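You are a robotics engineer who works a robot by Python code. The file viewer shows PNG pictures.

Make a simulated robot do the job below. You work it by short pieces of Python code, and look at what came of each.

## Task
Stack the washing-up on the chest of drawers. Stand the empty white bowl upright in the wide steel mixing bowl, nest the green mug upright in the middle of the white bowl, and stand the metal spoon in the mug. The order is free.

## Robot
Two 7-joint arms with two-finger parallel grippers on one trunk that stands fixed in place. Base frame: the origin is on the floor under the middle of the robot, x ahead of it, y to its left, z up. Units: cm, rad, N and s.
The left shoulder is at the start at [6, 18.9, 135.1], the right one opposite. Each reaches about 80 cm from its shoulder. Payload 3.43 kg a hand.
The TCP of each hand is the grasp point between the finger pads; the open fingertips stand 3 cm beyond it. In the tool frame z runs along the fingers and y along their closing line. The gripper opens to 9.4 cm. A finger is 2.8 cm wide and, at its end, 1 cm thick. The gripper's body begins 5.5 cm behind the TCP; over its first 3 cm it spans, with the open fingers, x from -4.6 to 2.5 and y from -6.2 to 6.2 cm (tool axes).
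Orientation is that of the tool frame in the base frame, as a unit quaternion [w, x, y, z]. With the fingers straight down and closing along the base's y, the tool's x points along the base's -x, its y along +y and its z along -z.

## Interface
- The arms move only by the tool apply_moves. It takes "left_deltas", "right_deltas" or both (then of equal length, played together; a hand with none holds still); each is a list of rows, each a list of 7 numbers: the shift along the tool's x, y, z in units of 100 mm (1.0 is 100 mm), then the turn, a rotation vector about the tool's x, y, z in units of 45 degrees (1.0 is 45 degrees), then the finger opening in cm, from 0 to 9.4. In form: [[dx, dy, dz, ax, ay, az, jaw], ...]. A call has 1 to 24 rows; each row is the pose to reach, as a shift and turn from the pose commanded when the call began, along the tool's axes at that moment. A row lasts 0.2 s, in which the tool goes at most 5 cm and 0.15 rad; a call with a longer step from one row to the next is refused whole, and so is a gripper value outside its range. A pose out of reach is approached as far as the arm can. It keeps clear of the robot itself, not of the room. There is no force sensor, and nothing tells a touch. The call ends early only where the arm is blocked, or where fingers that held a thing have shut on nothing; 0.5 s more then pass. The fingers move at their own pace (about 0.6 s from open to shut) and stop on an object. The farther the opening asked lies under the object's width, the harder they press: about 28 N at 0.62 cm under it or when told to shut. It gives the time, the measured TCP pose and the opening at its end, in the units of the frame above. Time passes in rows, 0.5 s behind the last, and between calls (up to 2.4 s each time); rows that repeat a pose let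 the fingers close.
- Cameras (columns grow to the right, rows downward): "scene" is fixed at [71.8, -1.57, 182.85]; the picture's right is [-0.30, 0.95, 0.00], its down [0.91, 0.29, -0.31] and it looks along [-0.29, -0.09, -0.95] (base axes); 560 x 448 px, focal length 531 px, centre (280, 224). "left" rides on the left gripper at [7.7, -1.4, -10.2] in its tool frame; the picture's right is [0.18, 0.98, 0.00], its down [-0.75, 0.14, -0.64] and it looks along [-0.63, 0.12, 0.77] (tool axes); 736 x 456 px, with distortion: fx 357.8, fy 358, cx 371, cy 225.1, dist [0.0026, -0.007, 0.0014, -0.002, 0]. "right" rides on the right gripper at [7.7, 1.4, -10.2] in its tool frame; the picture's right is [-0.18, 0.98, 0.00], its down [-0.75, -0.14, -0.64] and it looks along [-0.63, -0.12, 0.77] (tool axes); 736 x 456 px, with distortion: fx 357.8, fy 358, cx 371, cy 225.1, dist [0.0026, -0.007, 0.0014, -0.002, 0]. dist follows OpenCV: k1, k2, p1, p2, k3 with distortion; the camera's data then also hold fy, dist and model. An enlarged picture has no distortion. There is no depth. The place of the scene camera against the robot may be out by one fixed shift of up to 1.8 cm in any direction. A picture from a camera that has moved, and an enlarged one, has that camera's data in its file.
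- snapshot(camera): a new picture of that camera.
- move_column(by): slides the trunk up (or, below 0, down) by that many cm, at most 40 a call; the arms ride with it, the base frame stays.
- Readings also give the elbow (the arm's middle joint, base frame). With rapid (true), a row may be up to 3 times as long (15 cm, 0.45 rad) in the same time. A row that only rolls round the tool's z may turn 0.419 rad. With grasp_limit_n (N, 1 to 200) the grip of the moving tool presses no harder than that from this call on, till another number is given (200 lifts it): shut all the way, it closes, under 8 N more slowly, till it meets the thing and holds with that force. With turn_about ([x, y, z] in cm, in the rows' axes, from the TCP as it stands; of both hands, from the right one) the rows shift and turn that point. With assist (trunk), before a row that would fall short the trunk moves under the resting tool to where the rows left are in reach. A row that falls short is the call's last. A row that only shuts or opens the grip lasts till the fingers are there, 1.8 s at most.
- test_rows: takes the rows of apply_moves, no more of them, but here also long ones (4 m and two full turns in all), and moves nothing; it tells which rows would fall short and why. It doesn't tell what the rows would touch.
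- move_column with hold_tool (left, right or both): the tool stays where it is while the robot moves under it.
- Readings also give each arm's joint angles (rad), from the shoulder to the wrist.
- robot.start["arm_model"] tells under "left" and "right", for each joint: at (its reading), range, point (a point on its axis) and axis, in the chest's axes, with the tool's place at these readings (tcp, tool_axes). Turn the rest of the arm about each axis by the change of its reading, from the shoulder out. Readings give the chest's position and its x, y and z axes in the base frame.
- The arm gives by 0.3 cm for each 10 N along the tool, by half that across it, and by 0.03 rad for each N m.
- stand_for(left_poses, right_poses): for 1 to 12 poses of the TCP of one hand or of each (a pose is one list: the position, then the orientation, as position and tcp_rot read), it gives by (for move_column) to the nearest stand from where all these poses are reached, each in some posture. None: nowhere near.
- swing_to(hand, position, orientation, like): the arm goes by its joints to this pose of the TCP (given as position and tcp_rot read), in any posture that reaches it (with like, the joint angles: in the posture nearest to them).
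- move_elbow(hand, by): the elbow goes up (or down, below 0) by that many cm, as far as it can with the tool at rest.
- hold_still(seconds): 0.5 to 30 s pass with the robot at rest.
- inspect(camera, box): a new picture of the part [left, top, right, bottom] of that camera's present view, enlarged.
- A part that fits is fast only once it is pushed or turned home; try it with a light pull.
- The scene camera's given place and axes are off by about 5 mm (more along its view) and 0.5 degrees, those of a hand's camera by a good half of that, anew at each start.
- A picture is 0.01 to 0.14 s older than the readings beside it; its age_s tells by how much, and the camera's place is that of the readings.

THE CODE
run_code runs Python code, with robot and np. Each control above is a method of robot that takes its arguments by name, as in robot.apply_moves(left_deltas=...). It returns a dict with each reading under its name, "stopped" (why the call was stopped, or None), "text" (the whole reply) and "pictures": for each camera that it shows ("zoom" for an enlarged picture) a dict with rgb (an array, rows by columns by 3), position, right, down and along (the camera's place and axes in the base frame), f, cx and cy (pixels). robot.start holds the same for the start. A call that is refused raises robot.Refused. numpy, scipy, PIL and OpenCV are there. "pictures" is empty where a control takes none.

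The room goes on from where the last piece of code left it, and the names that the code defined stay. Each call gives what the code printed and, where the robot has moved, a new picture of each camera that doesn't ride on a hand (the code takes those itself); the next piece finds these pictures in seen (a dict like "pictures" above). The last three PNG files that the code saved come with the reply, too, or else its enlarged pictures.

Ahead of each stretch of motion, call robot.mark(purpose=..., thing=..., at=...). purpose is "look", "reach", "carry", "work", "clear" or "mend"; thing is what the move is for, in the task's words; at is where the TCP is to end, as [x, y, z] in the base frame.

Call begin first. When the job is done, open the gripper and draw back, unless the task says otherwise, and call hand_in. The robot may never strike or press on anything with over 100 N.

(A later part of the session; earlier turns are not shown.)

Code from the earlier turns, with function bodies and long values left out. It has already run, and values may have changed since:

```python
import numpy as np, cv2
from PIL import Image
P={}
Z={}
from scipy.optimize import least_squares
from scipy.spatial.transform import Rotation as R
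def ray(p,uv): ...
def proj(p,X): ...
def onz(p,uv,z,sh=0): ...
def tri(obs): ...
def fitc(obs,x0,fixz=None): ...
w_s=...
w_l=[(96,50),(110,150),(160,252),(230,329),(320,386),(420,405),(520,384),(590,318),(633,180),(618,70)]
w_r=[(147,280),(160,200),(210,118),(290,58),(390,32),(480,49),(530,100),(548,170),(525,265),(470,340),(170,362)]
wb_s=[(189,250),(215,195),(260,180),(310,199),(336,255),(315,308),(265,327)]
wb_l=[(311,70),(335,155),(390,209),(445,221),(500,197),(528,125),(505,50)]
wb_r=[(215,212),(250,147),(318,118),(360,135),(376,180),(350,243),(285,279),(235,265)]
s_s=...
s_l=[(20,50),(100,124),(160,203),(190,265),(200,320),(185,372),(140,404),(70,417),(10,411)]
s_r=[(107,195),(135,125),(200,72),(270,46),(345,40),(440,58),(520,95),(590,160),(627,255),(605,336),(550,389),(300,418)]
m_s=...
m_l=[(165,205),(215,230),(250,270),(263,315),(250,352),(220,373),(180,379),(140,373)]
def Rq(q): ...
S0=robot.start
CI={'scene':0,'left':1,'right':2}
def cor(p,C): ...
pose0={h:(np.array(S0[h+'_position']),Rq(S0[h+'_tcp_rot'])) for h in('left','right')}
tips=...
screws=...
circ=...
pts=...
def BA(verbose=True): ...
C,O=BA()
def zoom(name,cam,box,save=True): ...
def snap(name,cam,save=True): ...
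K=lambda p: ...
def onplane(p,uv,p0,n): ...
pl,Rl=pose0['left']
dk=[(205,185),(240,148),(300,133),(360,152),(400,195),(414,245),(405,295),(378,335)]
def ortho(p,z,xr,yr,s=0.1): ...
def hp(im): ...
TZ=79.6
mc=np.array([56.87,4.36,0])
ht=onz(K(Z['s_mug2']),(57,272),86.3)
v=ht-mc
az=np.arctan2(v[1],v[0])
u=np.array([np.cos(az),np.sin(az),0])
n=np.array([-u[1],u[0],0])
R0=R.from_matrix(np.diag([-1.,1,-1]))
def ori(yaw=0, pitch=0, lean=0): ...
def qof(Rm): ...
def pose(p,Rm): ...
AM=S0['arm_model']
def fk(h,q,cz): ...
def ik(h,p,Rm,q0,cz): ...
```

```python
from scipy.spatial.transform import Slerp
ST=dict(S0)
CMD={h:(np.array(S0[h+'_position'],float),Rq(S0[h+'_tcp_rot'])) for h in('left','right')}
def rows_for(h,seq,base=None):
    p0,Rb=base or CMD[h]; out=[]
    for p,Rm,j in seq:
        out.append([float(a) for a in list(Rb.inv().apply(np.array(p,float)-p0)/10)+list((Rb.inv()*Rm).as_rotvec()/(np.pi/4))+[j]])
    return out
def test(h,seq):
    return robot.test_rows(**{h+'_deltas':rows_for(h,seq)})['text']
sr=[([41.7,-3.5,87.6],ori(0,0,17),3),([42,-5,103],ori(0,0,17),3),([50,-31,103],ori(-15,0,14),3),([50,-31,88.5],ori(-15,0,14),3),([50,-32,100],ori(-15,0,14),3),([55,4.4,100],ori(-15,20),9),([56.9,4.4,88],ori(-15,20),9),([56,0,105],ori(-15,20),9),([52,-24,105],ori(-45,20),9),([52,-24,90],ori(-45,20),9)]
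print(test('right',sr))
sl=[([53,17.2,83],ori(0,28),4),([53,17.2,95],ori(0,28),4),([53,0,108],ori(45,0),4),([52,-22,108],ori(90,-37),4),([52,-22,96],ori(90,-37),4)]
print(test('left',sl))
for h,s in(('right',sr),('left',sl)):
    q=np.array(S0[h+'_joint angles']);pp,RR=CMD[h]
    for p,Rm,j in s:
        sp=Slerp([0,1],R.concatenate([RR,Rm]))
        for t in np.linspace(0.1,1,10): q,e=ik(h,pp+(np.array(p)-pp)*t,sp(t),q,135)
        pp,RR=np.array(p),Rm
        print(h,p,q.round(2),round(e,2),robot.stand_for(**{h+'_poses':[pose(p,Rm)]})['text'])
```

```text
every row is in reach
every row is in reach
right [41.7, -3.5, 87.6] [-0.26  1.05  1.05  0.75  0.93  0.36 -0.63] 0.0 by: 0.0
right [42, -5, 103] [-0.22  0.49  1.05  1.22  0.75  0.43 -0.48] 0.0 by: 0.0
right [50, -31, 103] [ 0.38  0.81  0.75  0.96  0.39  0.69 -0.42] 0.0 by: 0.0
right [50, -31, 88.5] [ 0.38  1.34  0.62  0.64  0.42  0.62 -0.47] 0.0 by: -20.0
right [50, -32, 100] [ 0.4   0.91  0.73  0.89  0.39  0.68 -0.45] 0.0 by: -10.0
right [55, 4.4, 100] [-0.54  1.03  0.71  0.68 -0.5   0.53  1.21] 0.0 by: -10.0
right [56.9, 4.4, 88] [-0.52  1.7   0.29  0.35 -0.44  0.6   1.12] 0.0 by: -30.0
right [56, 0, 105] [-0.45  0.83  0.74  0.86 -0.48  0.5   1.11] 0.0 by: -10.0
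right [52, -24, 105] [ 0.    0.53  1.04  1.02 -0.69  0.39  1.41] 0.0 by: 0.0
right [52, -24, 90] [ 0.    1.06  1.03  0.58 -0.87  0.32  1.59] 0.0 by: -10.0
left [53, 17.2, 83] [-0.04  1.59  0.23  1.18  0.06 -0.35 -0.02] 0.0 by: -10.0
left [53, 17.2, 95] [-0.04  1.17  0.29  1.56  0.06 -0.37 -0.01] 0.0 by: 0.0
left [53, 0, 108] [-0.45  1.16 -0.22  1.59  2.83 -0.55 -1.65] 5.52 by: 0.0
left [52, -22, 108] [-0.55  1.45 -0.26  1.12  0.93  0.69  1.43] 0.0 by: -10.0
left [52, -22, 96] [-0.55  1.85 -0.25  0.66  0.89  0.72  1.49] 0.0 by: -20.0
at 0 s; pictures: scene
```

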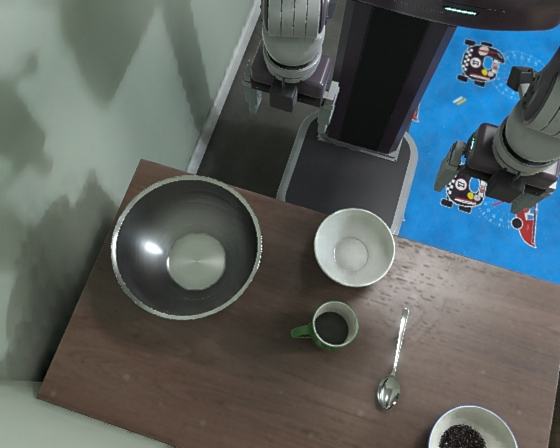

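```python
from scipy.interpolate import PchipInterpolator, CubicSpline
def upd(r):
    global ST
    ST={**ST,**{k:v for k,v in r.items() if k!='pictures'}}
    for h in('left','right'):
        CMD[h]=(np.array(ST[h+'_position'],float),Rq(ST[h+'_tcp_rot']))
    print(r['text'])
    return r
def path(h,wps,v=3.5,w=0.11,j0=None,nmin=3,start=None):
    """smooth path through waypoints (p,R,jaw), eased at both ends"""
    p0,Rb=start or CMD[h]
    j0=min(ST[h+'_finger_gap'],9.4) if j0 is None else j0
    Pp=np.array([p0]+[np.array(a[0],float) for a in wps]);Rs=[Rb]+[a[1] for a in wps]
    V=np.array([(Rb.inv()*a).as_rotvec() for a in Rs]);J=np.array([j0]+[a[2] for a in wps])
    d=np.maximum(np.linalg.norm(np.diff(Pp,axis=0),axis=1)/v,np.linalg.norm(np.diff(V,axis=0),axis=1)/w)+1e-3
    s=np.r_[0,np.cumsum(d)]
    f=PchipInterpolator(s,np.c_[Pp,V,J])
    ss=np.linspace(0,s[-1],400);F=f(ss)
    dd=np.maximum(np.linalg.norm(np.diff(F[:,:3],axis=0),axis=1)/v,np.linalg.norm(np.diff(F[:,3:6],axis=0),axis=1)/w)+1e-6
    L=np.r_[0,np.cumsum(dd)]
    n=max(nmin,int(np.ceil(L[-1]+2)))
    k=np.arange(1,n+1);sp=np.minimum(1,np.minimum(k/3,(n+1-k)/3));u=np.cumsum(sp)/sp.sum()*L[-1]
    G=f(np.interp(u,L,ss))
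    return [(g[:3],Rb*R.from_rotvec(g[3:6]),float(np.clip(g[6],0,9.4))) for g in G]
def go(h,seq,**kw):
    assert len(seq)<=24,len(seq)
    return upd(robot.apply_moves(**{h+'_deltas':rows_for(h,seq)},**kw))
robot.mark(purpose='reach',thing='empty white bowl',at=[41.7,-3.4,87.2])
upd(robot.move_column(by=-10))
snap('l1','left');snap('r1','right');
```

```text
time: 1.8
left_position: [38.11, 16.15, 107.45]
left_tcp_rot: [-0.001, 0.0, 1.0, 0.0]
left_finger_gap: 9.41
left_joint angles: [-0.086, 0.353, 0.26, 2.089, 0.0, 0.44, 0.086]
left_elbow: [23.31, 17.42, 151.15]
right_position: [32.82, -11.95, 104.33]
right_tcp_rot: [-0.001, 0.0, 1.0, 0.0]
right_finger_gap: 9.38
right_joint angles: [-0.251, 0.188, 0.578, 2.08, 0.0, 0.295, 0.251]
right_elbow: [22.04, -14.94, 149.86]
trunk travel left (down, up): [-82.3, 16.7]
chest position: [0.15, -0.06, 125.08]
chest axes: [[1.0, 0.0, -0.0009], [0.0, 1.0, -0.0001], [0.0009, 0.0001, 1.0]]
at 2 s; pictures: scene, l1.png, r1.png
```

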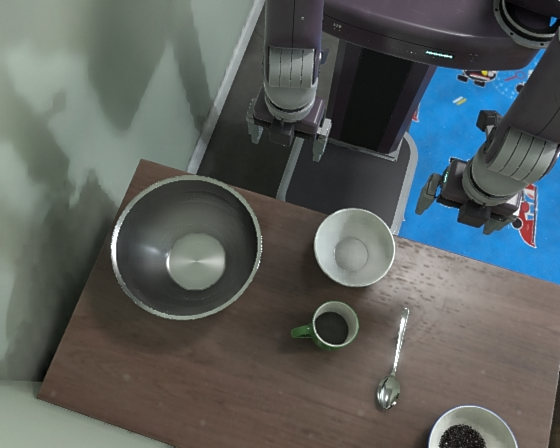

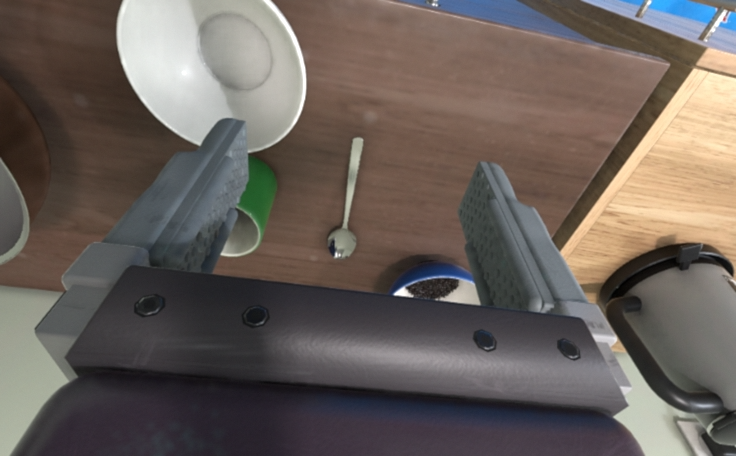

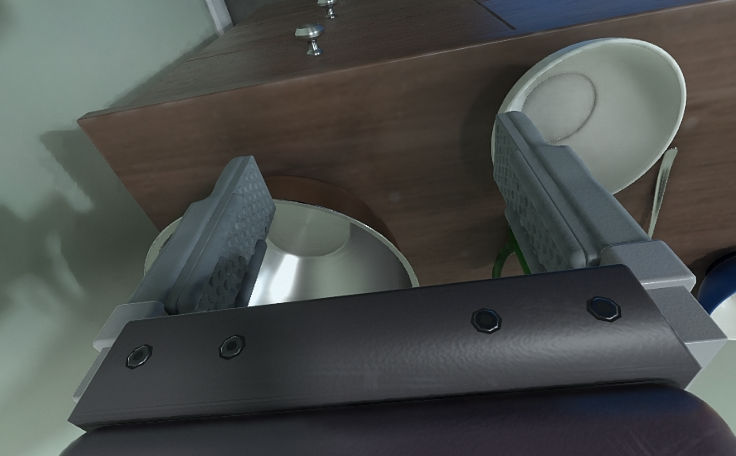

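```python
def circle3(c,r,n=None,N=72):
    a=np.linspace(0,2*np.pi,N,endpoint=False);X=np.c_[r*np.cos(a),r*np.sin(a),0*a]
    if n is not None:
        n=np.array(n,float);n/=np.linalg.norm(n);ax=np.cross([0,0,1],n);s=np.linalg.norm(ax)
        if s>1e-9:X=R.from_rotvec(ax/s*np.arcsin(s)).apply(X)
    return X+np.array(c)
def over(name,sets,out=None):
    p=Z[name];im=p['rgb'].copy()
    for X in sets:
        for uv in proj(K(p),X):
            if abs(uv).max()<5000: cv2.circle(im,(int(round(uv[0])),int(round(uv[1]))),1,(255,0,0),-1)
    Image.fromarray(im).save((out or name)+'.png')
CS=lambda n:circle3(O[n][:3],O[n][3])
zoom('r1w','right',[480,25,710,200],False);over('r1w',[CS('wrim'),CS('wfloor'),O['htip']])
zoom('l1w','left',[100,0,400,270],False);over('l1w',[CS('wrim'),CS('wfloor'),CS('mrim'),O['htip'],O['btip'],O['neck']])
zoom('r1e','right',[490,30,620,120]);
```

```text
at 2 s; pictures: r1w.png, l1w.png, r1e.png
```

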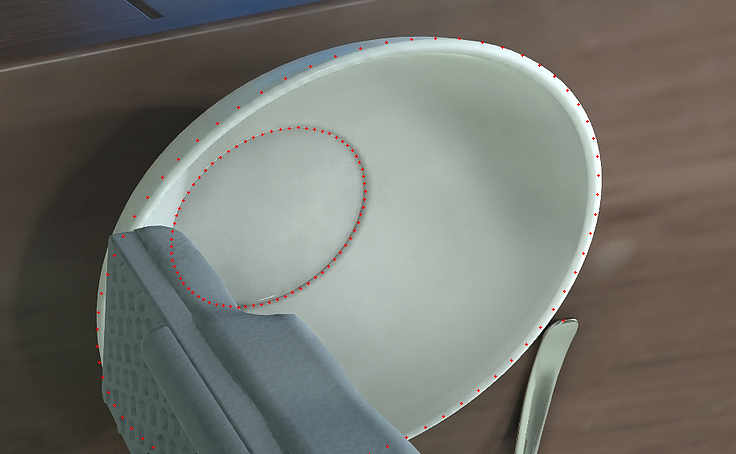

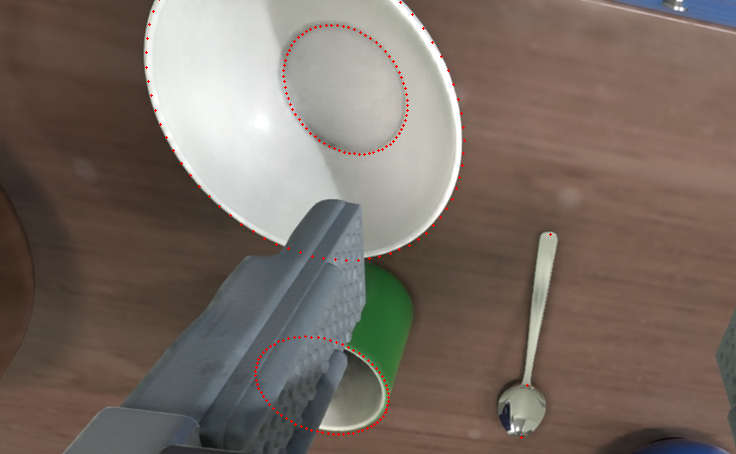

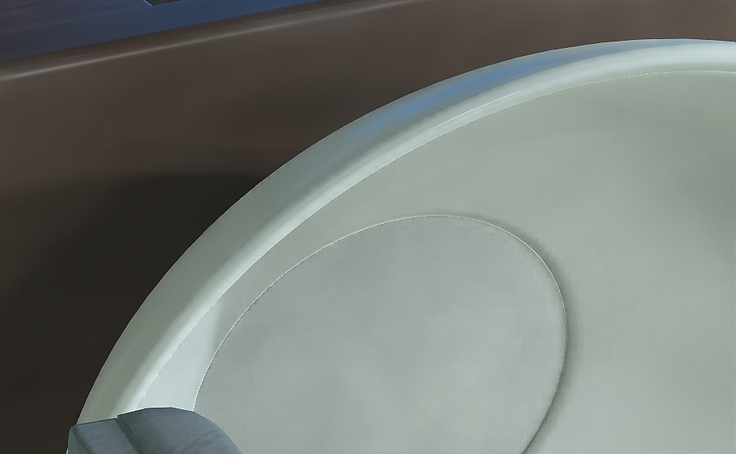

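```python
sil=[('r1e',(100,371)),('r1e',(150,294)),('r1e',(200,237)),('r1e',(260,182)),('r1e',(330,134)),('r1e',(400,98)),('r1e',(480,68)),('r1e',(560,48)),('r_wedge',(250,191)),('r_wedge',(330,120)),('r_wedge',(400,78))]
for z in np.arange(86.5,79.9,-0.5):
    print(z,np.array([np.linalg.norm(onz(K(Z[n]),uv,z)[:2]-O['wrim'][:2]) for n,uv in sil]).round(2))
```

```text
86.5 [7.96 8.04 8.06 8.06 8.01 7.92 7.81 7.71 7.77 7.75 7.69]
86.0 [7.72 7.79 7.8  7.81 7.76 7.69 7.61 7.54 7.58 7.57 7.53]
85.5 [7.49 7.54 7.55 7.56 7.52 7.47 7.41 7.37 7.39 7.38 7.36]
85.0 [7.25 7.28 7.29 7.31 7.28 7.24 7.21 7.21 7.2  7.2  7.2 ]
84.5 [7.02 7.03 7.04 7.06 7.04 7.03 7.02 7.06 7.01 7.02 7.04]
84.0 [6.79 6.78 6.78 6.81 6.81 6.81 6.84 6.92 6.82 6.85 6.88]
83.5 [6.56 6.53 6.53 6.56 6.57 6.6  6.67 6.79 6.63 6.67 6.73]
83.0 [6.34 6.28 6.27 6.31 6.34 6.4  6.5  6.67 6.44 6.49 6.58]
82.5 [6.11 6.04 6.02 6.06 6.11 6.19 6.34 6.56 6.25 6.32 6.43]
82.0 [5.9  5.79 5.76 5.81 5.89 6.   6.19 6.46 6.06 6.14 6.28]
81.5 [5.68 5.54 5.51 5.56 5.66 5.81 6.05 6.38 5.87 5.97 6.14]
81.0 [5.47 5.3  5.25 5.32 5.44 5.63 5.92 6.31 5.68 5.8  6.  ]
80.5 [5.27 5.05 5.   5.07 5.23 5.46 5.81 6.26 5.49 5.62 5.86]
80.0 [5.07 4.81 4.74 4.83 5.02 5.29 5.7  6.22 5.3  5.46 5.73]
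at 2 s; pictures: none, as the robot has not moved
```

```python
Rg=ori(0,0,16);pg=np.array([41.72,-3.42,87.25]);zg=Rg.apply([0,0,1])
seq=path('right',[(pg-7*zg+[-0.3,0,0],Rg,3.6),(pg-3.5*zg,Rg,3.4),(pg,Rg,3.4)],v=3.0)
print(len(seq),test('right',seq))
robot.mark(purpose='reach',thing='empty white bowl',at=pg.tolist())
go('right',seq)
snap('l2','left');snap('r2','right');zoom('s2','scene',[260,160,420,300]);
```

```text
10 every row is in reach
time: 4.7
left_position: [38.14, 16.17, 107.4]
left_tcp_rot: [-0.001, 0.0, 1.0, 0.0]
left_finger_gap: 9.41
left_joint angles: [-0.087, 0.351, 0.26, 2.091, 0.0, 0.438, 0.086]
left_elbow: [23.35, 17.62, 151.13]
right_position: [41.88, -3.45, 87.35]
right_tcp_rot: [0.001, -0.001, 0.99, 0.141]
right_finger_gap: 3.52
right_joint angles: [-0.265, 0.742, 0.904, 1.223, 0.963, 0.33, -0.663]
right_elbow: [31.43, -11.77, 132.45]
right joints allow a turn about the tool's z of: [4.189, -2.793]
trunk travel left (down, up): [-82.3, 16.7]
chest position: [0.22, 0.05, 125.17]
chest axes: [[1.0, 0.0, -0.0017], [0.0, 1.0, -0.0003], [0.0017, 0.0003, 1.0]]
at 5 s; pictures: scene, l2.png, r2.png, s2.png
```

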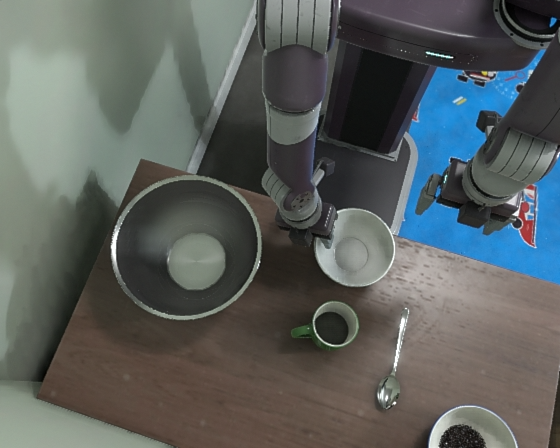

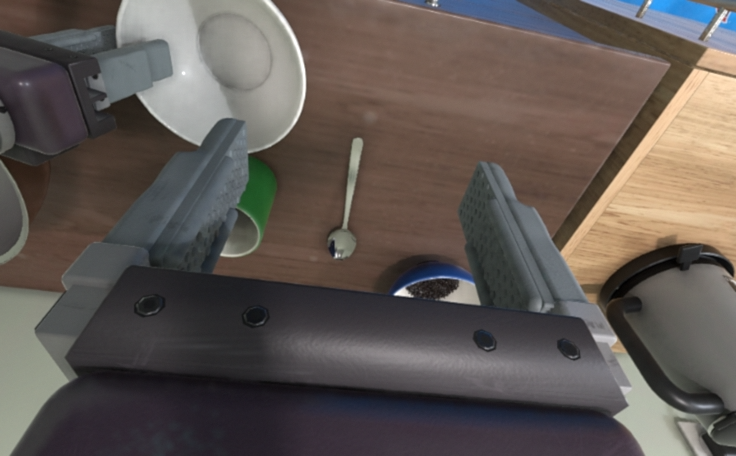

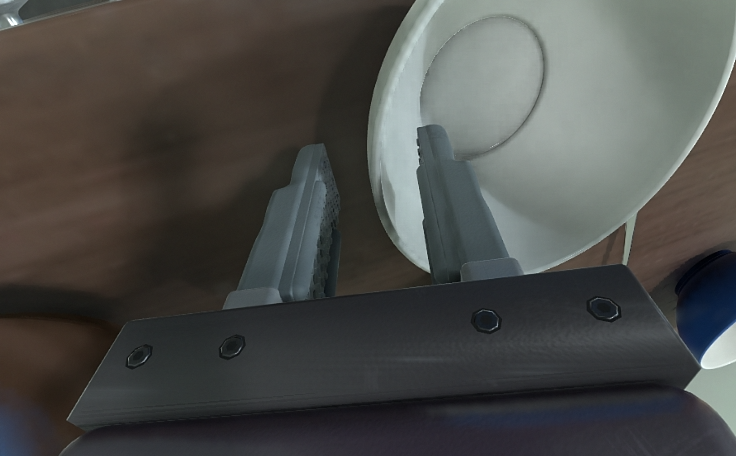

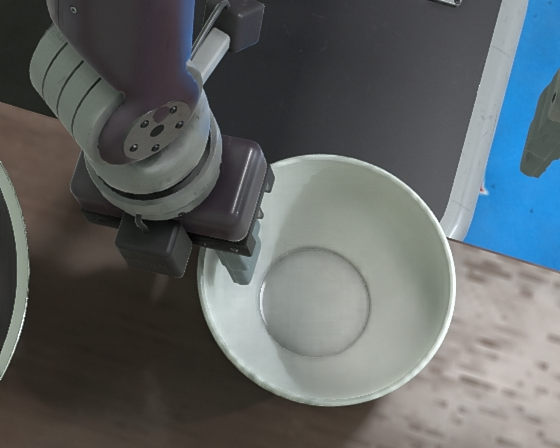

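```python
over('r2',[CS('wrim'),CS('wfloor')],'r2o')
upd(robot.apply_moves(right_deltas=[[0,0,0,0,0,0,0]]))
snap('r3','right',False);over('r3',[CS('wrim'),CS('wfloor')]);G3=CMD['right']
```

```text
time: 5.3
left_position: [38.14, 16.15, 107.4]
left_tcp_rot: [-0.001, 0.0, 1.0, 0.0]
left_finger_gap: 9.41
left_joint angles: [-0.087, 0.351, 0.26, 2.091, 0.0, 0.438, 0.086]
left_elbow: [23.35, 17.62, 151.13]
right_position: [41.89, -3.47, 87.36]
right_tcp_rot: [0.0, -0.001, 0.99, 0.141]
right_finger_gap: 1.1
right_joint angles: [-0.265, 0.742, 0.902, 1.225, 0.962, 0.332, -0.663]
right_elbow: [31.43, -11.77, 132.45]
right joints allow a turn about the tool's z of: [4.189, -2.793]
trunk travel left (down, up): [-82.3, 16.7]
chest position: [0.22, 0.04, 125.17]
chest axes: [[1.0, 0.0, -0.0018], [0.0, 1.0, -0.0001], [0.0018, 0.0001, 1.0]]
at 5 s; pictures: scene, r2o.png, r3.png
```

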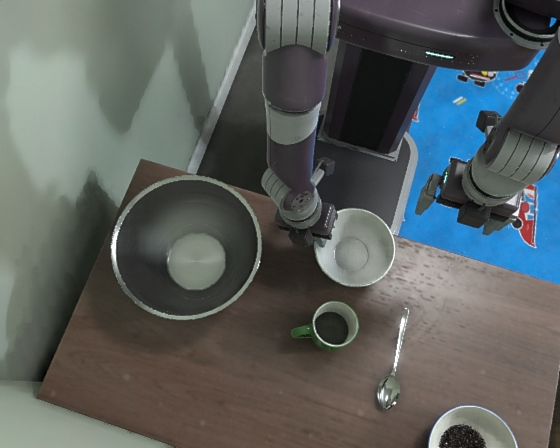

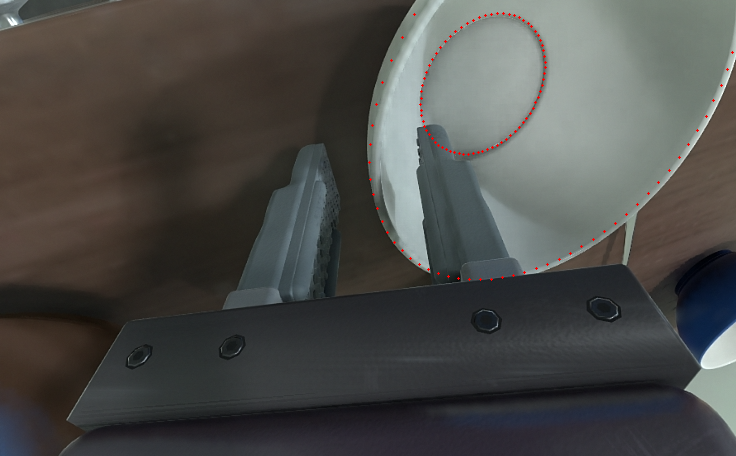

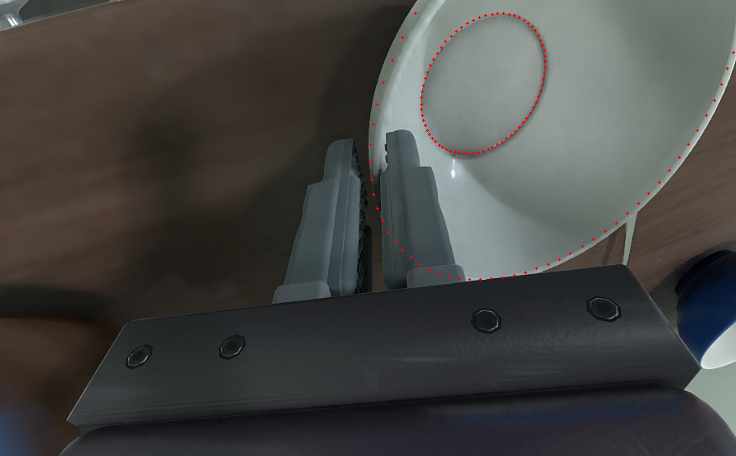

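```python
r=robot.snapshot(camera='right');print(r['text']);print(r.keys())
zoom('r3z','right',[290,110,470,300]);zoom('l3z','left',[40,0,220,130]);
```

```text
taken
dict_keys(['stopped', 'text', 'taken', 'pictures'])
at 5 s; pictures: r3z.png, l3z.png
```

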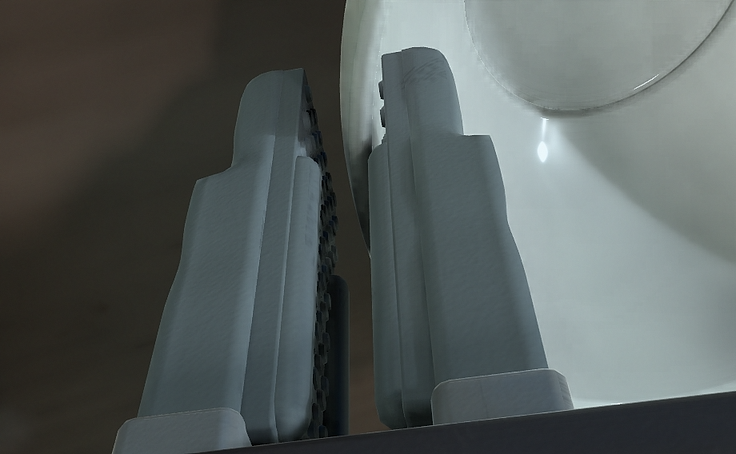

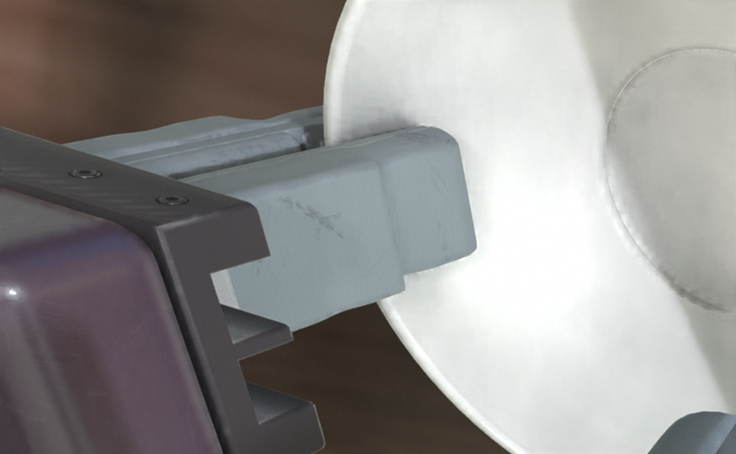

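```python
robot.mark(purpose='carry',thing='empty white bowl',at=[51,-30.5,88.4])
p,Rc=CMD['right']
seq=path('right',[(p+[0,-0.3,5],Rg,0),(p+[0.6,-2.5,12],Rg,0),(p+[2,-7,15.5],Rg,0)],v=3.0,j0=0)
print(len(seq),test('right',seq))
go('right',seq)
def carried(X,G,h='right',to=None):
    p,Rm=to or CMD[h]; return Rm.apply(G[1].inv().apply(np.array(X)-G[0]))+p
sets=[carried(CS('wrim'),G3),carried(CS('wfloor'),G3)]
snap('r4','right',False);over('r4',sets+[CS('srim'),CS('mrim')])
snap('l4','left',False);over('l4',sets)
zoom('s4','scene',[220,140,400,300],False);over('s4',sets)
```

```text
9 every row is in reach
time: 7.1
left_position: [38.13, 16.11, 107.4]
left_tcp_rot: [-0.001, 0.0, 1.0, 0.0]
left_finger_gap: 9.41
left_joint angles: [-0.086, 0.353, 0.26, 2.091, 0.002, 0.438, 0.086]
left_elbow: [23.31, 17.66, 150.96]
right_position: [43.06, -8.34, 101.87]
right_tcp_rot: [0.001, 0.0, 0.99, 0.141]
right_finger_gap: 0.0
right_joint angles: [-0.131, 0.403, 0.674, 1.597, 0.602, 0.504, -0.407]
right_elbow: [27.59, -15.94, 144.24]
right joints allow a turn about the tool's z of: [3.491, -2.793]
trunk travel left (down, up): [-82.3, 16.7]
chest position: [0.2, -0.04, 125.11]
chest axes: [[1.0, 0.0001, -0.0015], [-0.0001, 1.0, 0.0003], [0.0015, -0.0003, 1.0]]
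stopped in row 8 (right hand): the held thing left the tool; the commanded pose is now the measured one
at 7 s; pictures: scene, r4.png, l4.png, s4.png
```

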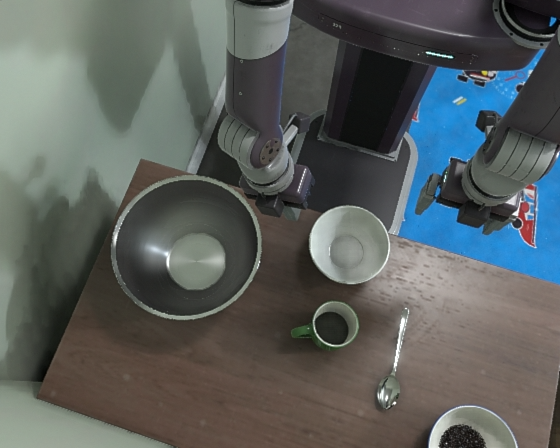

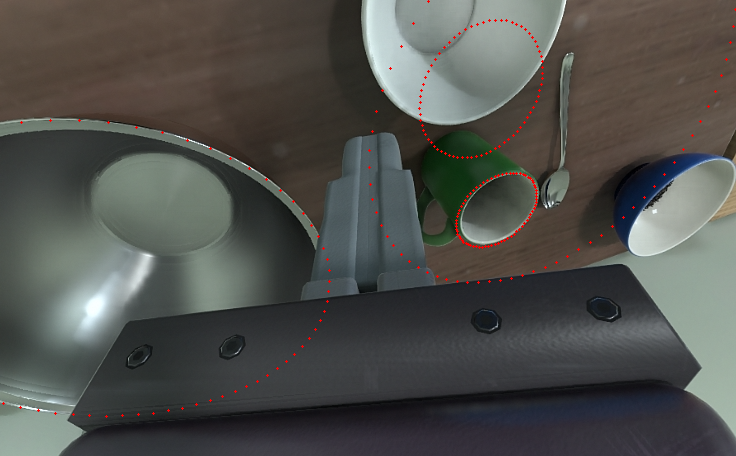

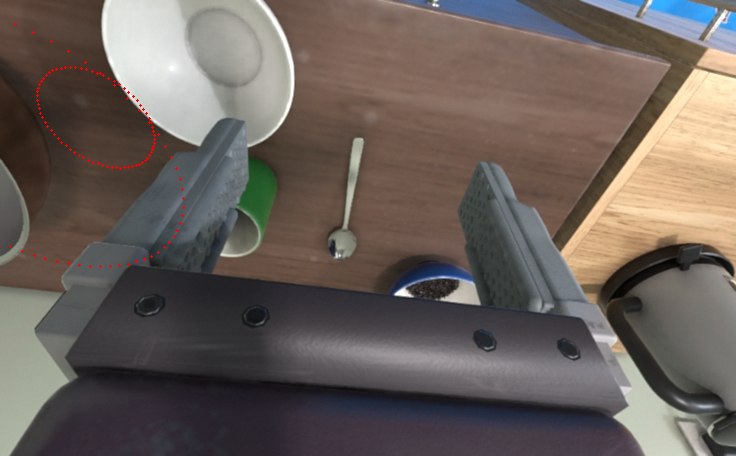

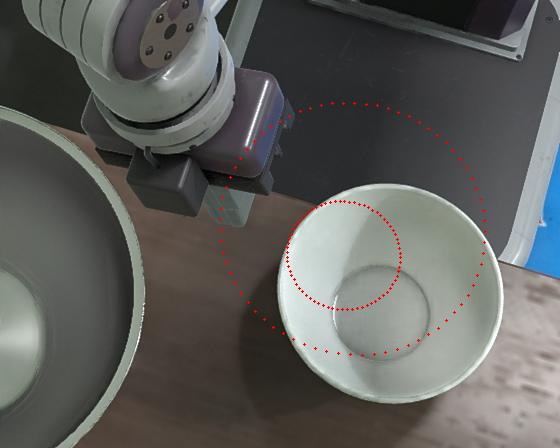

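```python
zoom('s5','scene',[290,192,410,297]);
zoom('r5w','right',[350,0,580,140]);
zoom('r5m','right',[400,120,590,260]);
```

```text
at 7 s; pictures: s5.png, r5w.png, r5m.png
```

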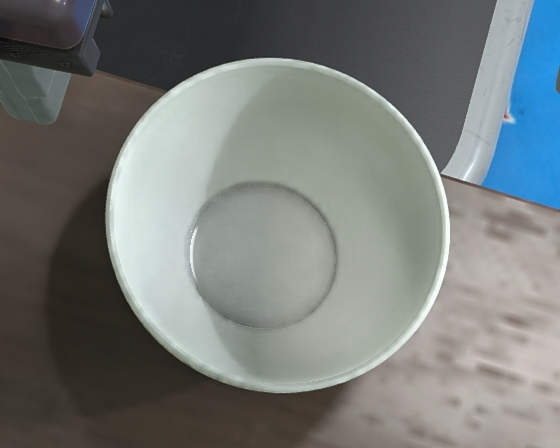

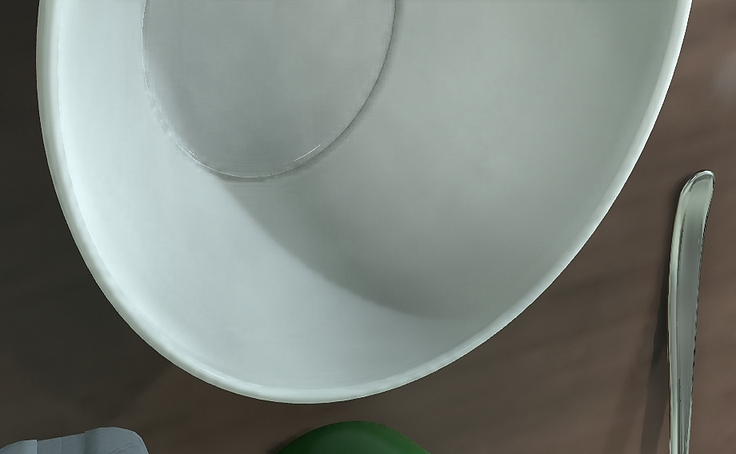

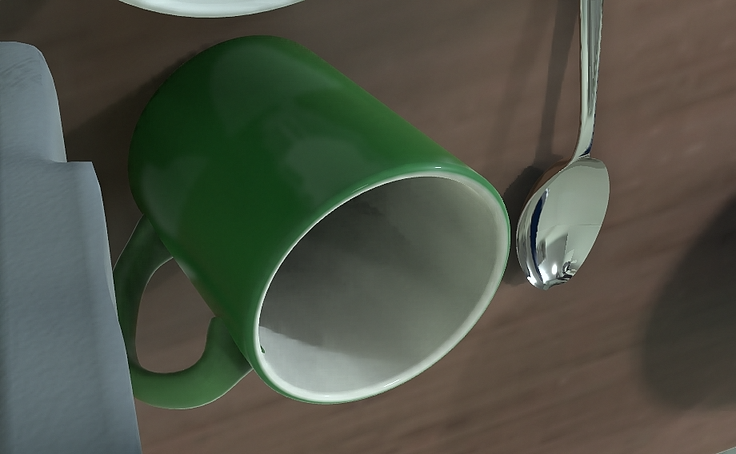

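```python
w5s=[(106,212),(130,134),(180,83),(270,57),(360,81),(420,136),(450,230),(430,305),(380,362),(290,393),(200,373),(135,306)]
w5r=[(38,100),(62,205),(115,310),(200,379),(300,404),(400,386),(500,330),(590,237),(660,110),(688,20)]
c,e=fitc([(K(Z['s5']),w5s),(K(Z['r5w']),w5r)],[41.5,3.2,86.5,7.5]);print(c,e)
print(fitc([(K(Z['s5']),w5s)],[41.5,3.2,86.5,7.5],fixz=86.48),fitc([(K(Z['r5w']),w5r)],[41.5,3.2,86.5,7.5],fixz=86.48))
m5=[(251,350),(262,290),(305,225),(370,180),(430,164),(480,180),(510,235),(490,305),(430,370),(335,404),(275,390)]
print('mug',fitc([(K(Z['r5m']),m5),(K(Z['s_mug2']),m_s),(K(Z['l_mug']),m_l)],[57,4,89,4]))
print('htip',tri([(K(p),uv) for p,uv in pts['htip']]+[(K(Z['r5w']),(706,171)),(K(Z['l1w']),(549,232)),(K(Z['r1w']),(569,319))]))
print('neck',tri([(K(p),uv) for p,uv in pts['neck']]+[(K(Z['r5m']),(582,152)),(K(Z['l1w']),(527,382))]))
print('btip',tri([(K(p),uv) for p,uv in pts['btip']]+[(K(Z['r5m']),(546,290)),(K(Z['l1w']),(517,436))]))
Wc=fitc([(K(Z['s5']),w5s),(K(Z['r5w']),w5r)],[41.5,3.2,86.5,7.5],fixz=86.48)[0][:2]
O['wrim'][:2]=Wc;O['wfloor'][:2]=Wc
assert np.linalg.norm(Wc-[41.5,3.1])<0.6,Wc
Rg=ori(0,0,22);pg=np.array([Wc[0]-0.08,Wc[1]-6.92,85.35]);zg=Rg.apply([0,0,1])
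seq=path('right',[(pg-8*zg,Rg,3.6),(pg-4*zg,Rg,3.6),(pg,Rg,3.6)],v=2.6)
print(len(seq),test('right',seq))
robot.mark(purpose='mend',thing='empty white bowl',at=pg.tolist())
go('right',seq)
snap('r6','right',False);over('r6',[CS('wrim'),CS('wfloor')]);zoom('l6','left',[0,0,320,200]);
```

```text
[41.47  3.14 86.59  7.46] 0.103
(array([41.5 ,  3.06, 86.5 ,  7.48]), 0.069) (array([41.27,  3.29, 86.69,  7.6 ]), 0.028)
mug (array([56.8 ,  4.46, 89.36,  3.97]), 0.115)
htip (array([48.39, 17.09, 80.27]), [0.04, 0.05, 0.26, 0.32, 0.14, 0.03])
neck (array([60.91, 17.38, 81.38]), [0.11, 0.17, 0.25, 0.16])
btip (array([67.37, 17.52, 81.  ]), [0.07, 0.21, 0.09, 0.23])
9 every row is in reach
time: 9.3
left_position: [38.13, 16.17, 107.4]
left_tcp_rot: [-0.001, 0.0, 1.0, 0.0]
left_finger_gap: 9.41
left_joint angles: [-0.087, 0.351, 0.26, 2.093, 0.0, 0.438, 0.086]
left_elbow: [23.28, 17.49, 151.27]
right_position: [41.51, -3.83, 85.23]
right_tcp_rot: [0.001, -0.002, 0.982, 0.188]
right_finger_gap: 3.43
right_joint angles: [-0.209, 0.78, 1.004, 1.105, 1.159, 0.403, -0.906]
right_elbow: [31.3, -13.62, 129.52]
right joints allow a turn about the tool's z of: [4.363, -2.618]
trunk travel left (down, up): [-82.3, 16.7]
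chest position: [0.27, 0.0, 125.2]
chest axes: [[1.0, 0.0, -0.0018], [0.0, 1.0, -0.0002], [0.0018, 0.0002, 1.0]]
at 9 s; pictures: scene, r6.png, l6.png
```

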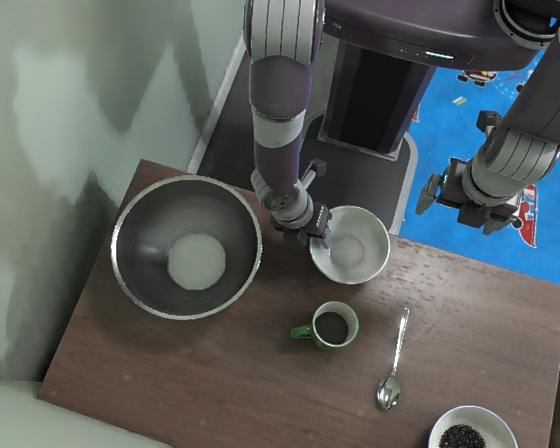

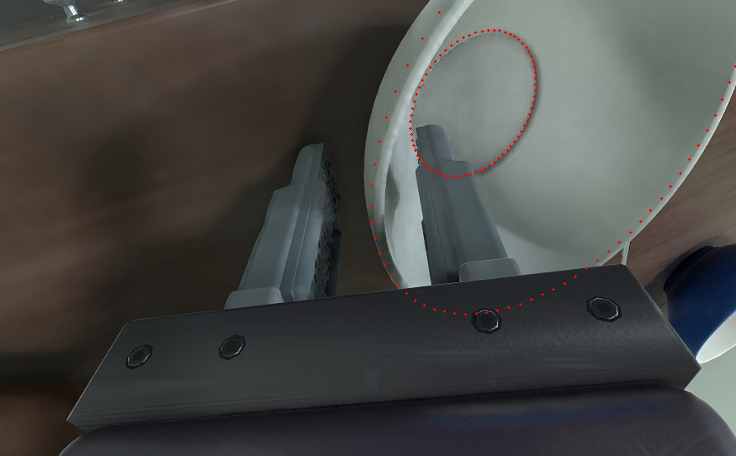

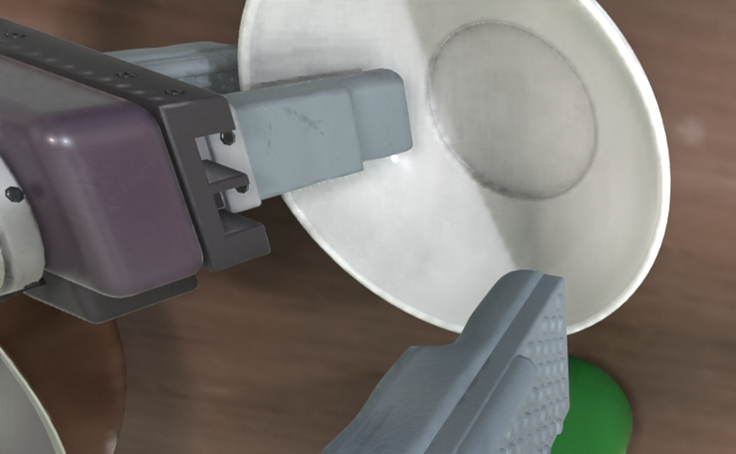

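```python
G6=CMD['right']
upd(robot.apply_moves(right_deltas=[[0,0,0,0,0,0,0]]*3))
snap('r7','right',False);over('r7',[CS('wrim'),CS('wfloor')]);zoom('r7z','right',[290,110,470,300]);G7=CMD['right']
```

```text
time: 10.3
left_position: [38.14, 16.16, 107.4]
left_tcp_rot: [-0.001, 0.0, 1.0, 0.0]
left_finger_gap: 9.41
left_joint angles: [-0.087, 0.351, 0.26, 2.093, 0.0, 0.438, 0.086]
left_elbow: [23.59, 17.51, 150.94]
right_position: [41.54, -3.83, 85.26]
right_tcp_rot: [0.0, -0.001, 0.982, 0.188]
right_finger_gap: 1.47
right_joint angles: [-0.209, 0.78, 1.0, 1.108, 1.157, 0.403, -0.902]
right_elbow: [31.3, -13.62, 129.52]
right joints allow a turn about the tool's z of: [4.363, -2.618]
trunk travel left (down, up): [-82.3, 16.7]
chest position: [0.28, 0.0, 125.2]
chest axes: [[1.0, 0.0, -0.0018], [0.0, 1.0, -0.0002], [0.0018, 0.0002, 1.0]]
at 10 s; pictures: scene, r7.png, r7z.png
```

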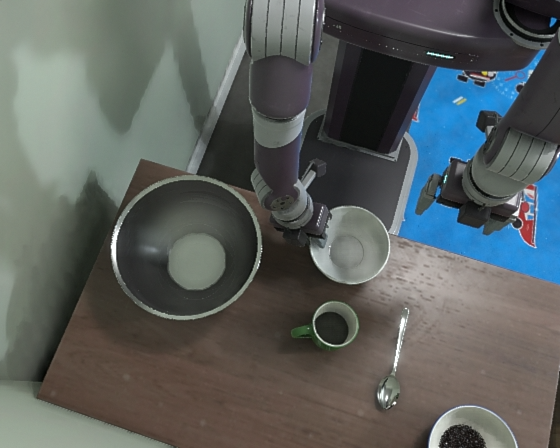

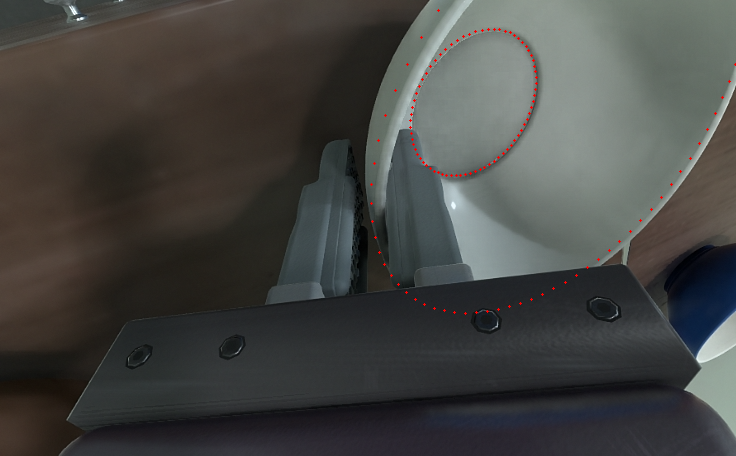

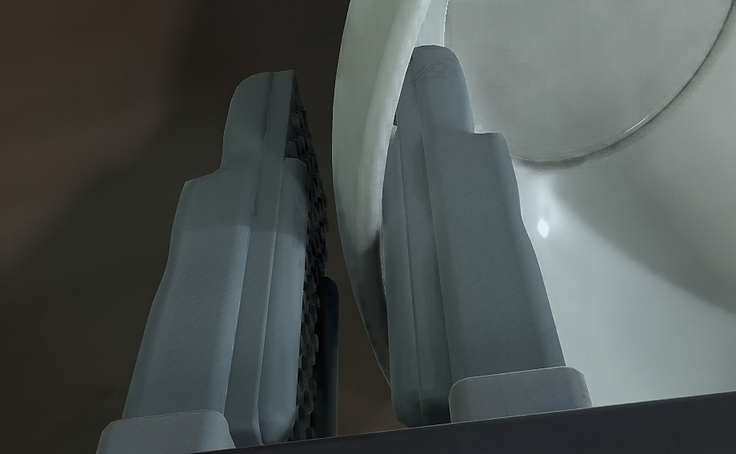

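```python
robot.mark(purpose='carry',thing='empty white bowl',at=[52,-29.3,87])
p,Rc=CMD['right']
go('right',[(p+[0,0,z],Rc,0) for z in(0.3,0.9,1.6,2.0)])
sets=[carried(CS('wrim'),G7),carried(CS('wfloor'),G7)]
snap('r8','right',False);over('r8',sets);zoom('l8','left',[0,0,320,200],False);over('l8',sets);zoom('r8z','right',[290,110,470,300]);
```

```text
time: 11.8
left_position: [38.0, 16.11, 107.42]
left_tcp_rot: [-0.001, 0.0, 1.0, 0.0]
left_finger_gap: 9.41
left_joint angles: [-0.087, 0.351, 0.26, 2.093, 0.0, 0.438, 0.086]
left_elbow: [23.66, 17.2, 151.03]
right_position: [41.37, -3.78, 87.18]
right_tcp_rot: [0.0, -0.002, 0.982, 0.19]
right_finger_gap: 1.47
right_joint angles: [-0.209, 0.709, 1.005, 1.164, 1.143, 0.412, -0.89]
right_elbow: [31.0, -13.51, 131.71]
right joints allow a turn about the tool's z of: [4.363, -2.618]
trunk travel left (down, up): [-82.3, 16.7]
chest position: [0.3, 0.01, 125.2]
chest axes: [[1.0, 0.0, -0.002], [0.0, 1.0, -0.0003], [0.002, 0.0003, 1.0]]
at 12 s; pictures: scene, r8.png, l8.png, r8z.png
```

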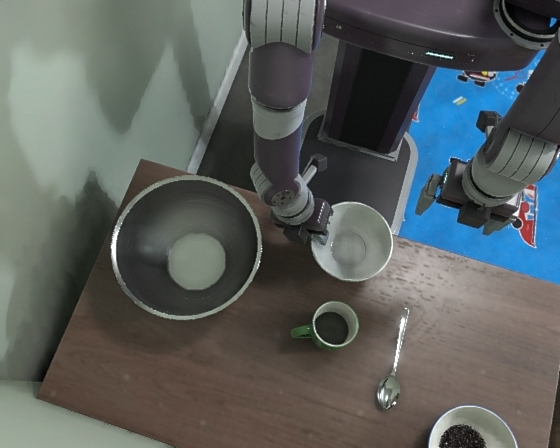

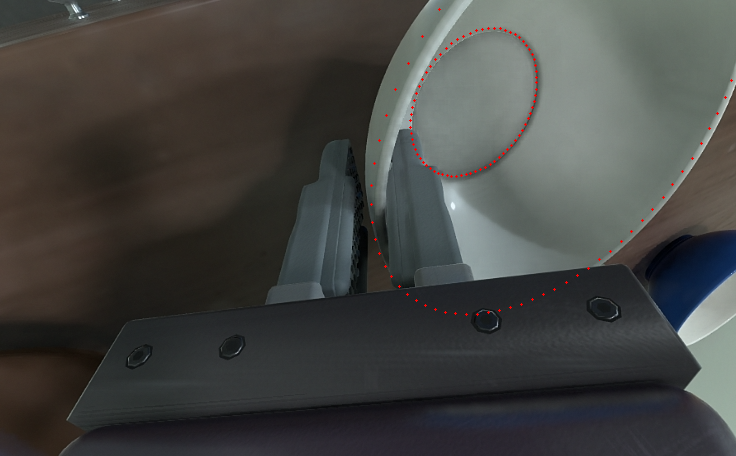

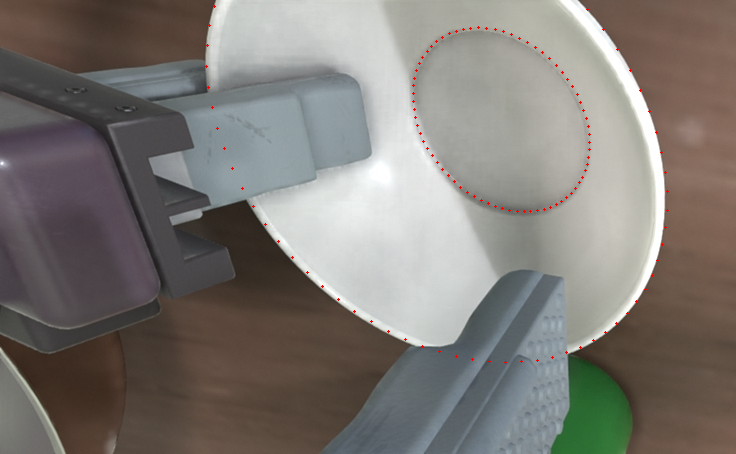

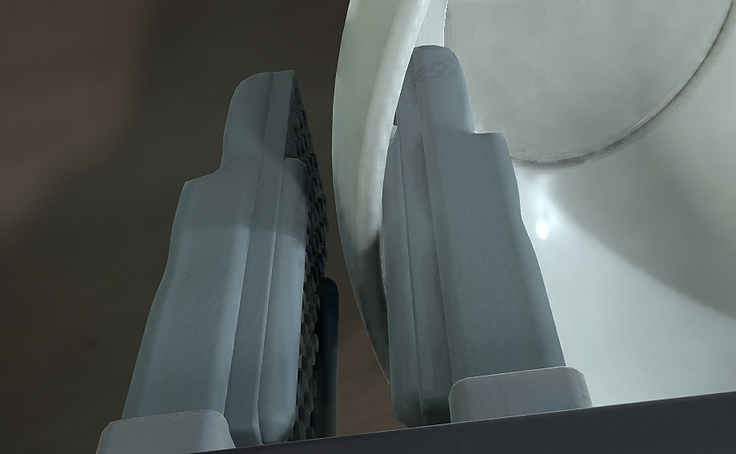

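```python
SC=np.array([52.0,-24.12]);SF=79.9
def bowl_pose(beta,e,yaw,h):
    D=R.from_euler('z',yaw,degrees=True)*R.from_euler('x',-beta,degrees=True)
    F=np.r_[Wc,TZ]; Ft=np.r_[SC,SF+3.5*np.sin(np.radians(beta))+h]+R.from_euler('z',yaw,degrees=True).apply([0,e,0])
    return Ft+D.apply(G7[0]-F),D*G7[1]
def body_pts():
    X=[]
    for z in np.arange(-12,-5.4,0.1):
        for x,y in[(2.4,4.7),(2.4,-4.7),(-2.4,4.7),(-2.4,-4.7),(-4.7,2),(-4.7,-2)]:X.append([x,y,z])
    return np.array(X)
def rim_clear(p,Rm):
    X=Rm.apply(body_pts())+p;rho=np.linalg.norm(X[:,:2]-SC,axis=1);m=X[:,2]<92.3
    return round(float((12.25-0.1*(92.3-X[m,2])-rho[m]).min()),2) if m.any() else None
for b in(4,5,6,7,8):
    print(b,[rim_clear(*bowl_pose(b,e,-25,0)) for e in(0.5,1.0,1.3)],bowl_pose(b,1,-25,0)[0].round(2))
pp,Rp=bowl_pose(7,1.0,-25,0)
p,Rc=CMD['right']
wps=[(p+[0,-0.3,5],Rc,0),(p+[0.8,-4,12.5],ori(-3,0,21),0),([44.5,-16,102.3],ori(-11,0,19),0),(pp+[-0.8,2.2,14.8],ori(-22,0,16),0),(pp+[0,0,9.5],Rp,0),(pp+[0,0,4],Rp,0)]
seq=path('right',wps,v=2.6,j0=0)
print(len(seq),test('right',seq))
prof=np.vstack([circle3(np.r_[Wc,z],r) for r,z in[(3.8,79.6),(5.2,81),(6.6,83.5),(7.6,86.5)]])
srim=circle3(O['srim'][:3],12.65,N=200)
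print([round(float(np.linalg.norm(carried(prof,G7,to=s[:2])[:,None]-srim[None],axis=2).min()),1) for s in seq])
```

```text
4 [-0.92, -0.43, -0.13] [ 49.7  -29.21  86.28]
5 [-0.62, -0.13, 0.16] [ 49.75 -29.12  86.45]
6 [-0.33, 0.16, 0.45] [ 49.79 -29.02  86.63]
7 [-0.05, 0.44, 0.73] [ 49.84 -28.91  86.8 ]
8 [0.22, 0.71, 1.0] [ 49.89 -28.81  86.97]
20 every row is in reach
[9.6, 9.1, 8.9, 9.1, 8.7, 8.4, 7.1, 5.9, 4.6, 4.2, 4.0, 3.7, 3.7, 5.1, 5.8, 5.2, 4.6, 3.3, 3.4, 3.8]
at 12 s; pictures: scene
```

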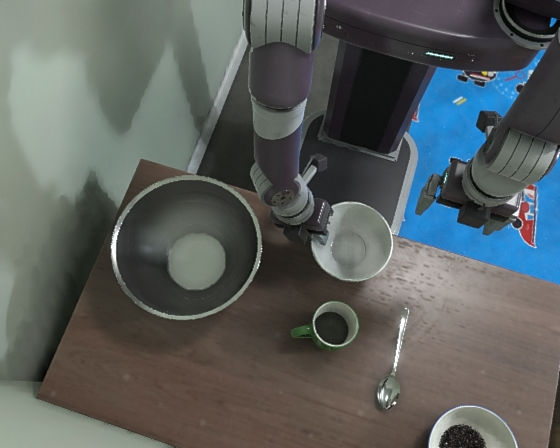

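```python
pp,Rp=bowl_pose(8,1.1,-25,0)
robot.mark(purpose='carry',thing='empty white bowl',at=pp.tolist())
wps=[(p+[0,-0.3,5],Rc,0),(p+[0.8,-4,12.5],ori(-3,0,21),0),([44.5,-16,102.3],ori(-11,0,19),0),(pp+[-0.8,2.2,14.8],ori(-22,0,15.5),0),(pp+[0,0,9.5],Rp,0),(pp+[0,0,3.5],Rp,0)]
seq=path('right',wps,v=2.6,j0=0)
go('right',seq)
sets=[carried(CS('wrim'),G7),carried(CS('wfloor'),G7),CS('srim')]
snap('r9','right',False);over('r9',sets);zoom('s9','scene',[95,160,280,335],False);over('s9',sets);snap('l9','left',False);over('l9',sets)
print(pp,(Rp.inv()*CMD['right'][1]).as_rotvec())
```

```text
time: 16.8
left_position: [38.06, 16.11, 107.35]
left_tcp_rot: [-0.001, 0.0, 1.0, 0.0]
left_finger_gap: 9.41
left_joint angles: [-0.087, 0.351, 0.262, 2.093, 0.0, 0.438, 0.086]
left_elbow: [23.66, 17.2, 151.03]
right_position: [49.81, -28.87, 90.42]
right_tcp_rot: [0.025, 0.216, 0.969, 0.117]
right_finger_gap: 1.47
right_joint angles: [0.332, 0.883, 0.607, 1.169, 0.504, 0.508, -0.337]
right_elbow: [32.74, -28.18, 133.13]
right joints allow a turn about the tool's z of: [3.316, -2.793]
trunk travel left (down, up): [-82.3, 16.7]
chest position: [0.22, -0.09, 125.16]
chest axes: [[1.0, 0.0, -0.0022], [0.0, 1.0, 0.0007], [0.0022, -0.0007, 1.0]]
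[ 49.9316888  -28.7211418   86.96623483] [-0.00117221  0.00116799  0.00446619]
at 17 s; pictures: scene, r9.png, s9.png, l9.png
```

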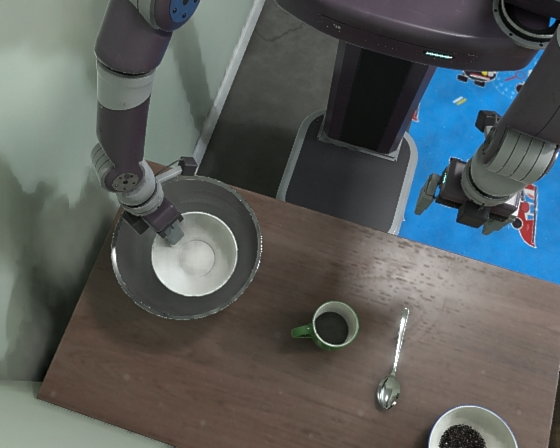

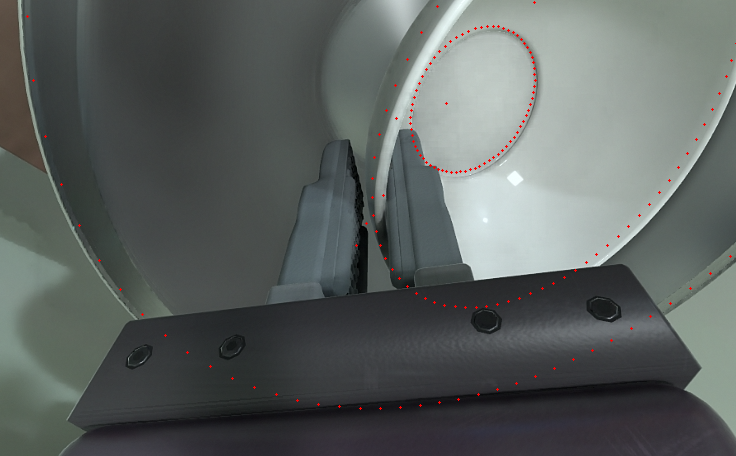

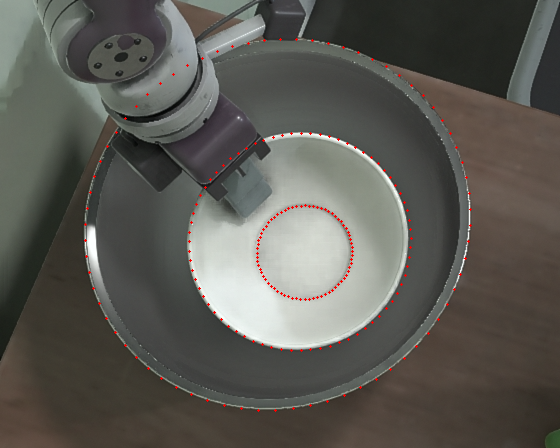

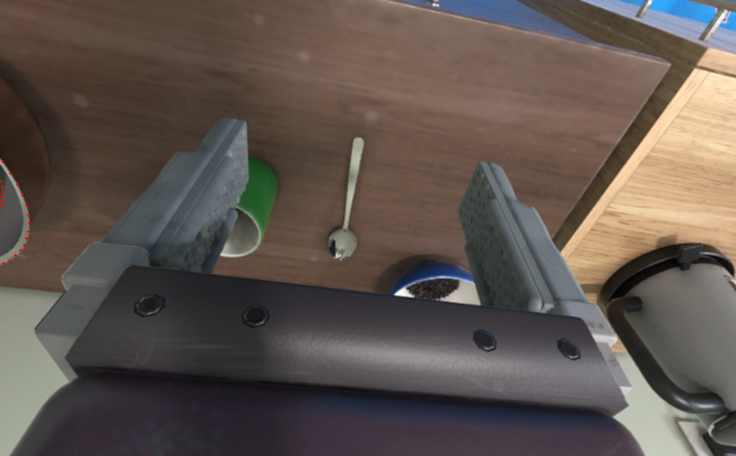

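```python
f_s=[(232,260),(255,205),(305,187),(355,205),(377,255),(355,312),(300,333),(252,314)]
f_r4=[(92,193),(110,163),(152,152),(200,166),(231,205),(218,242),(175,255),(125,238)]
f_r=[(310,128),(335,80),(390,62),(450,79),(493,145),(470,194),(415,212),(345,188)]
print(fitc([(K(Z['s_steel']),f_s),(K(Z['r4']),f_r4),(K(Z['r_steel']),f_r)],[52,-24,80,5.6]))
print(fitc([(K(Z['s_steel']),f_s),(K(Z['r4']),f_r4),(K(Z['r_steel']),f_r),(K(Z['r9']),[(321,70),(330,35),(350,10),(330,110)])],[52,-24,80,5.6]))
```

```text
(array([ 51.97, -24.08,  79.83,   5.63]), 0.148)
(array([ 51.97, -24.07,  79.85,   5.63]), 0.147)
at 17 s; pictures: none, as the robot has not moved
```

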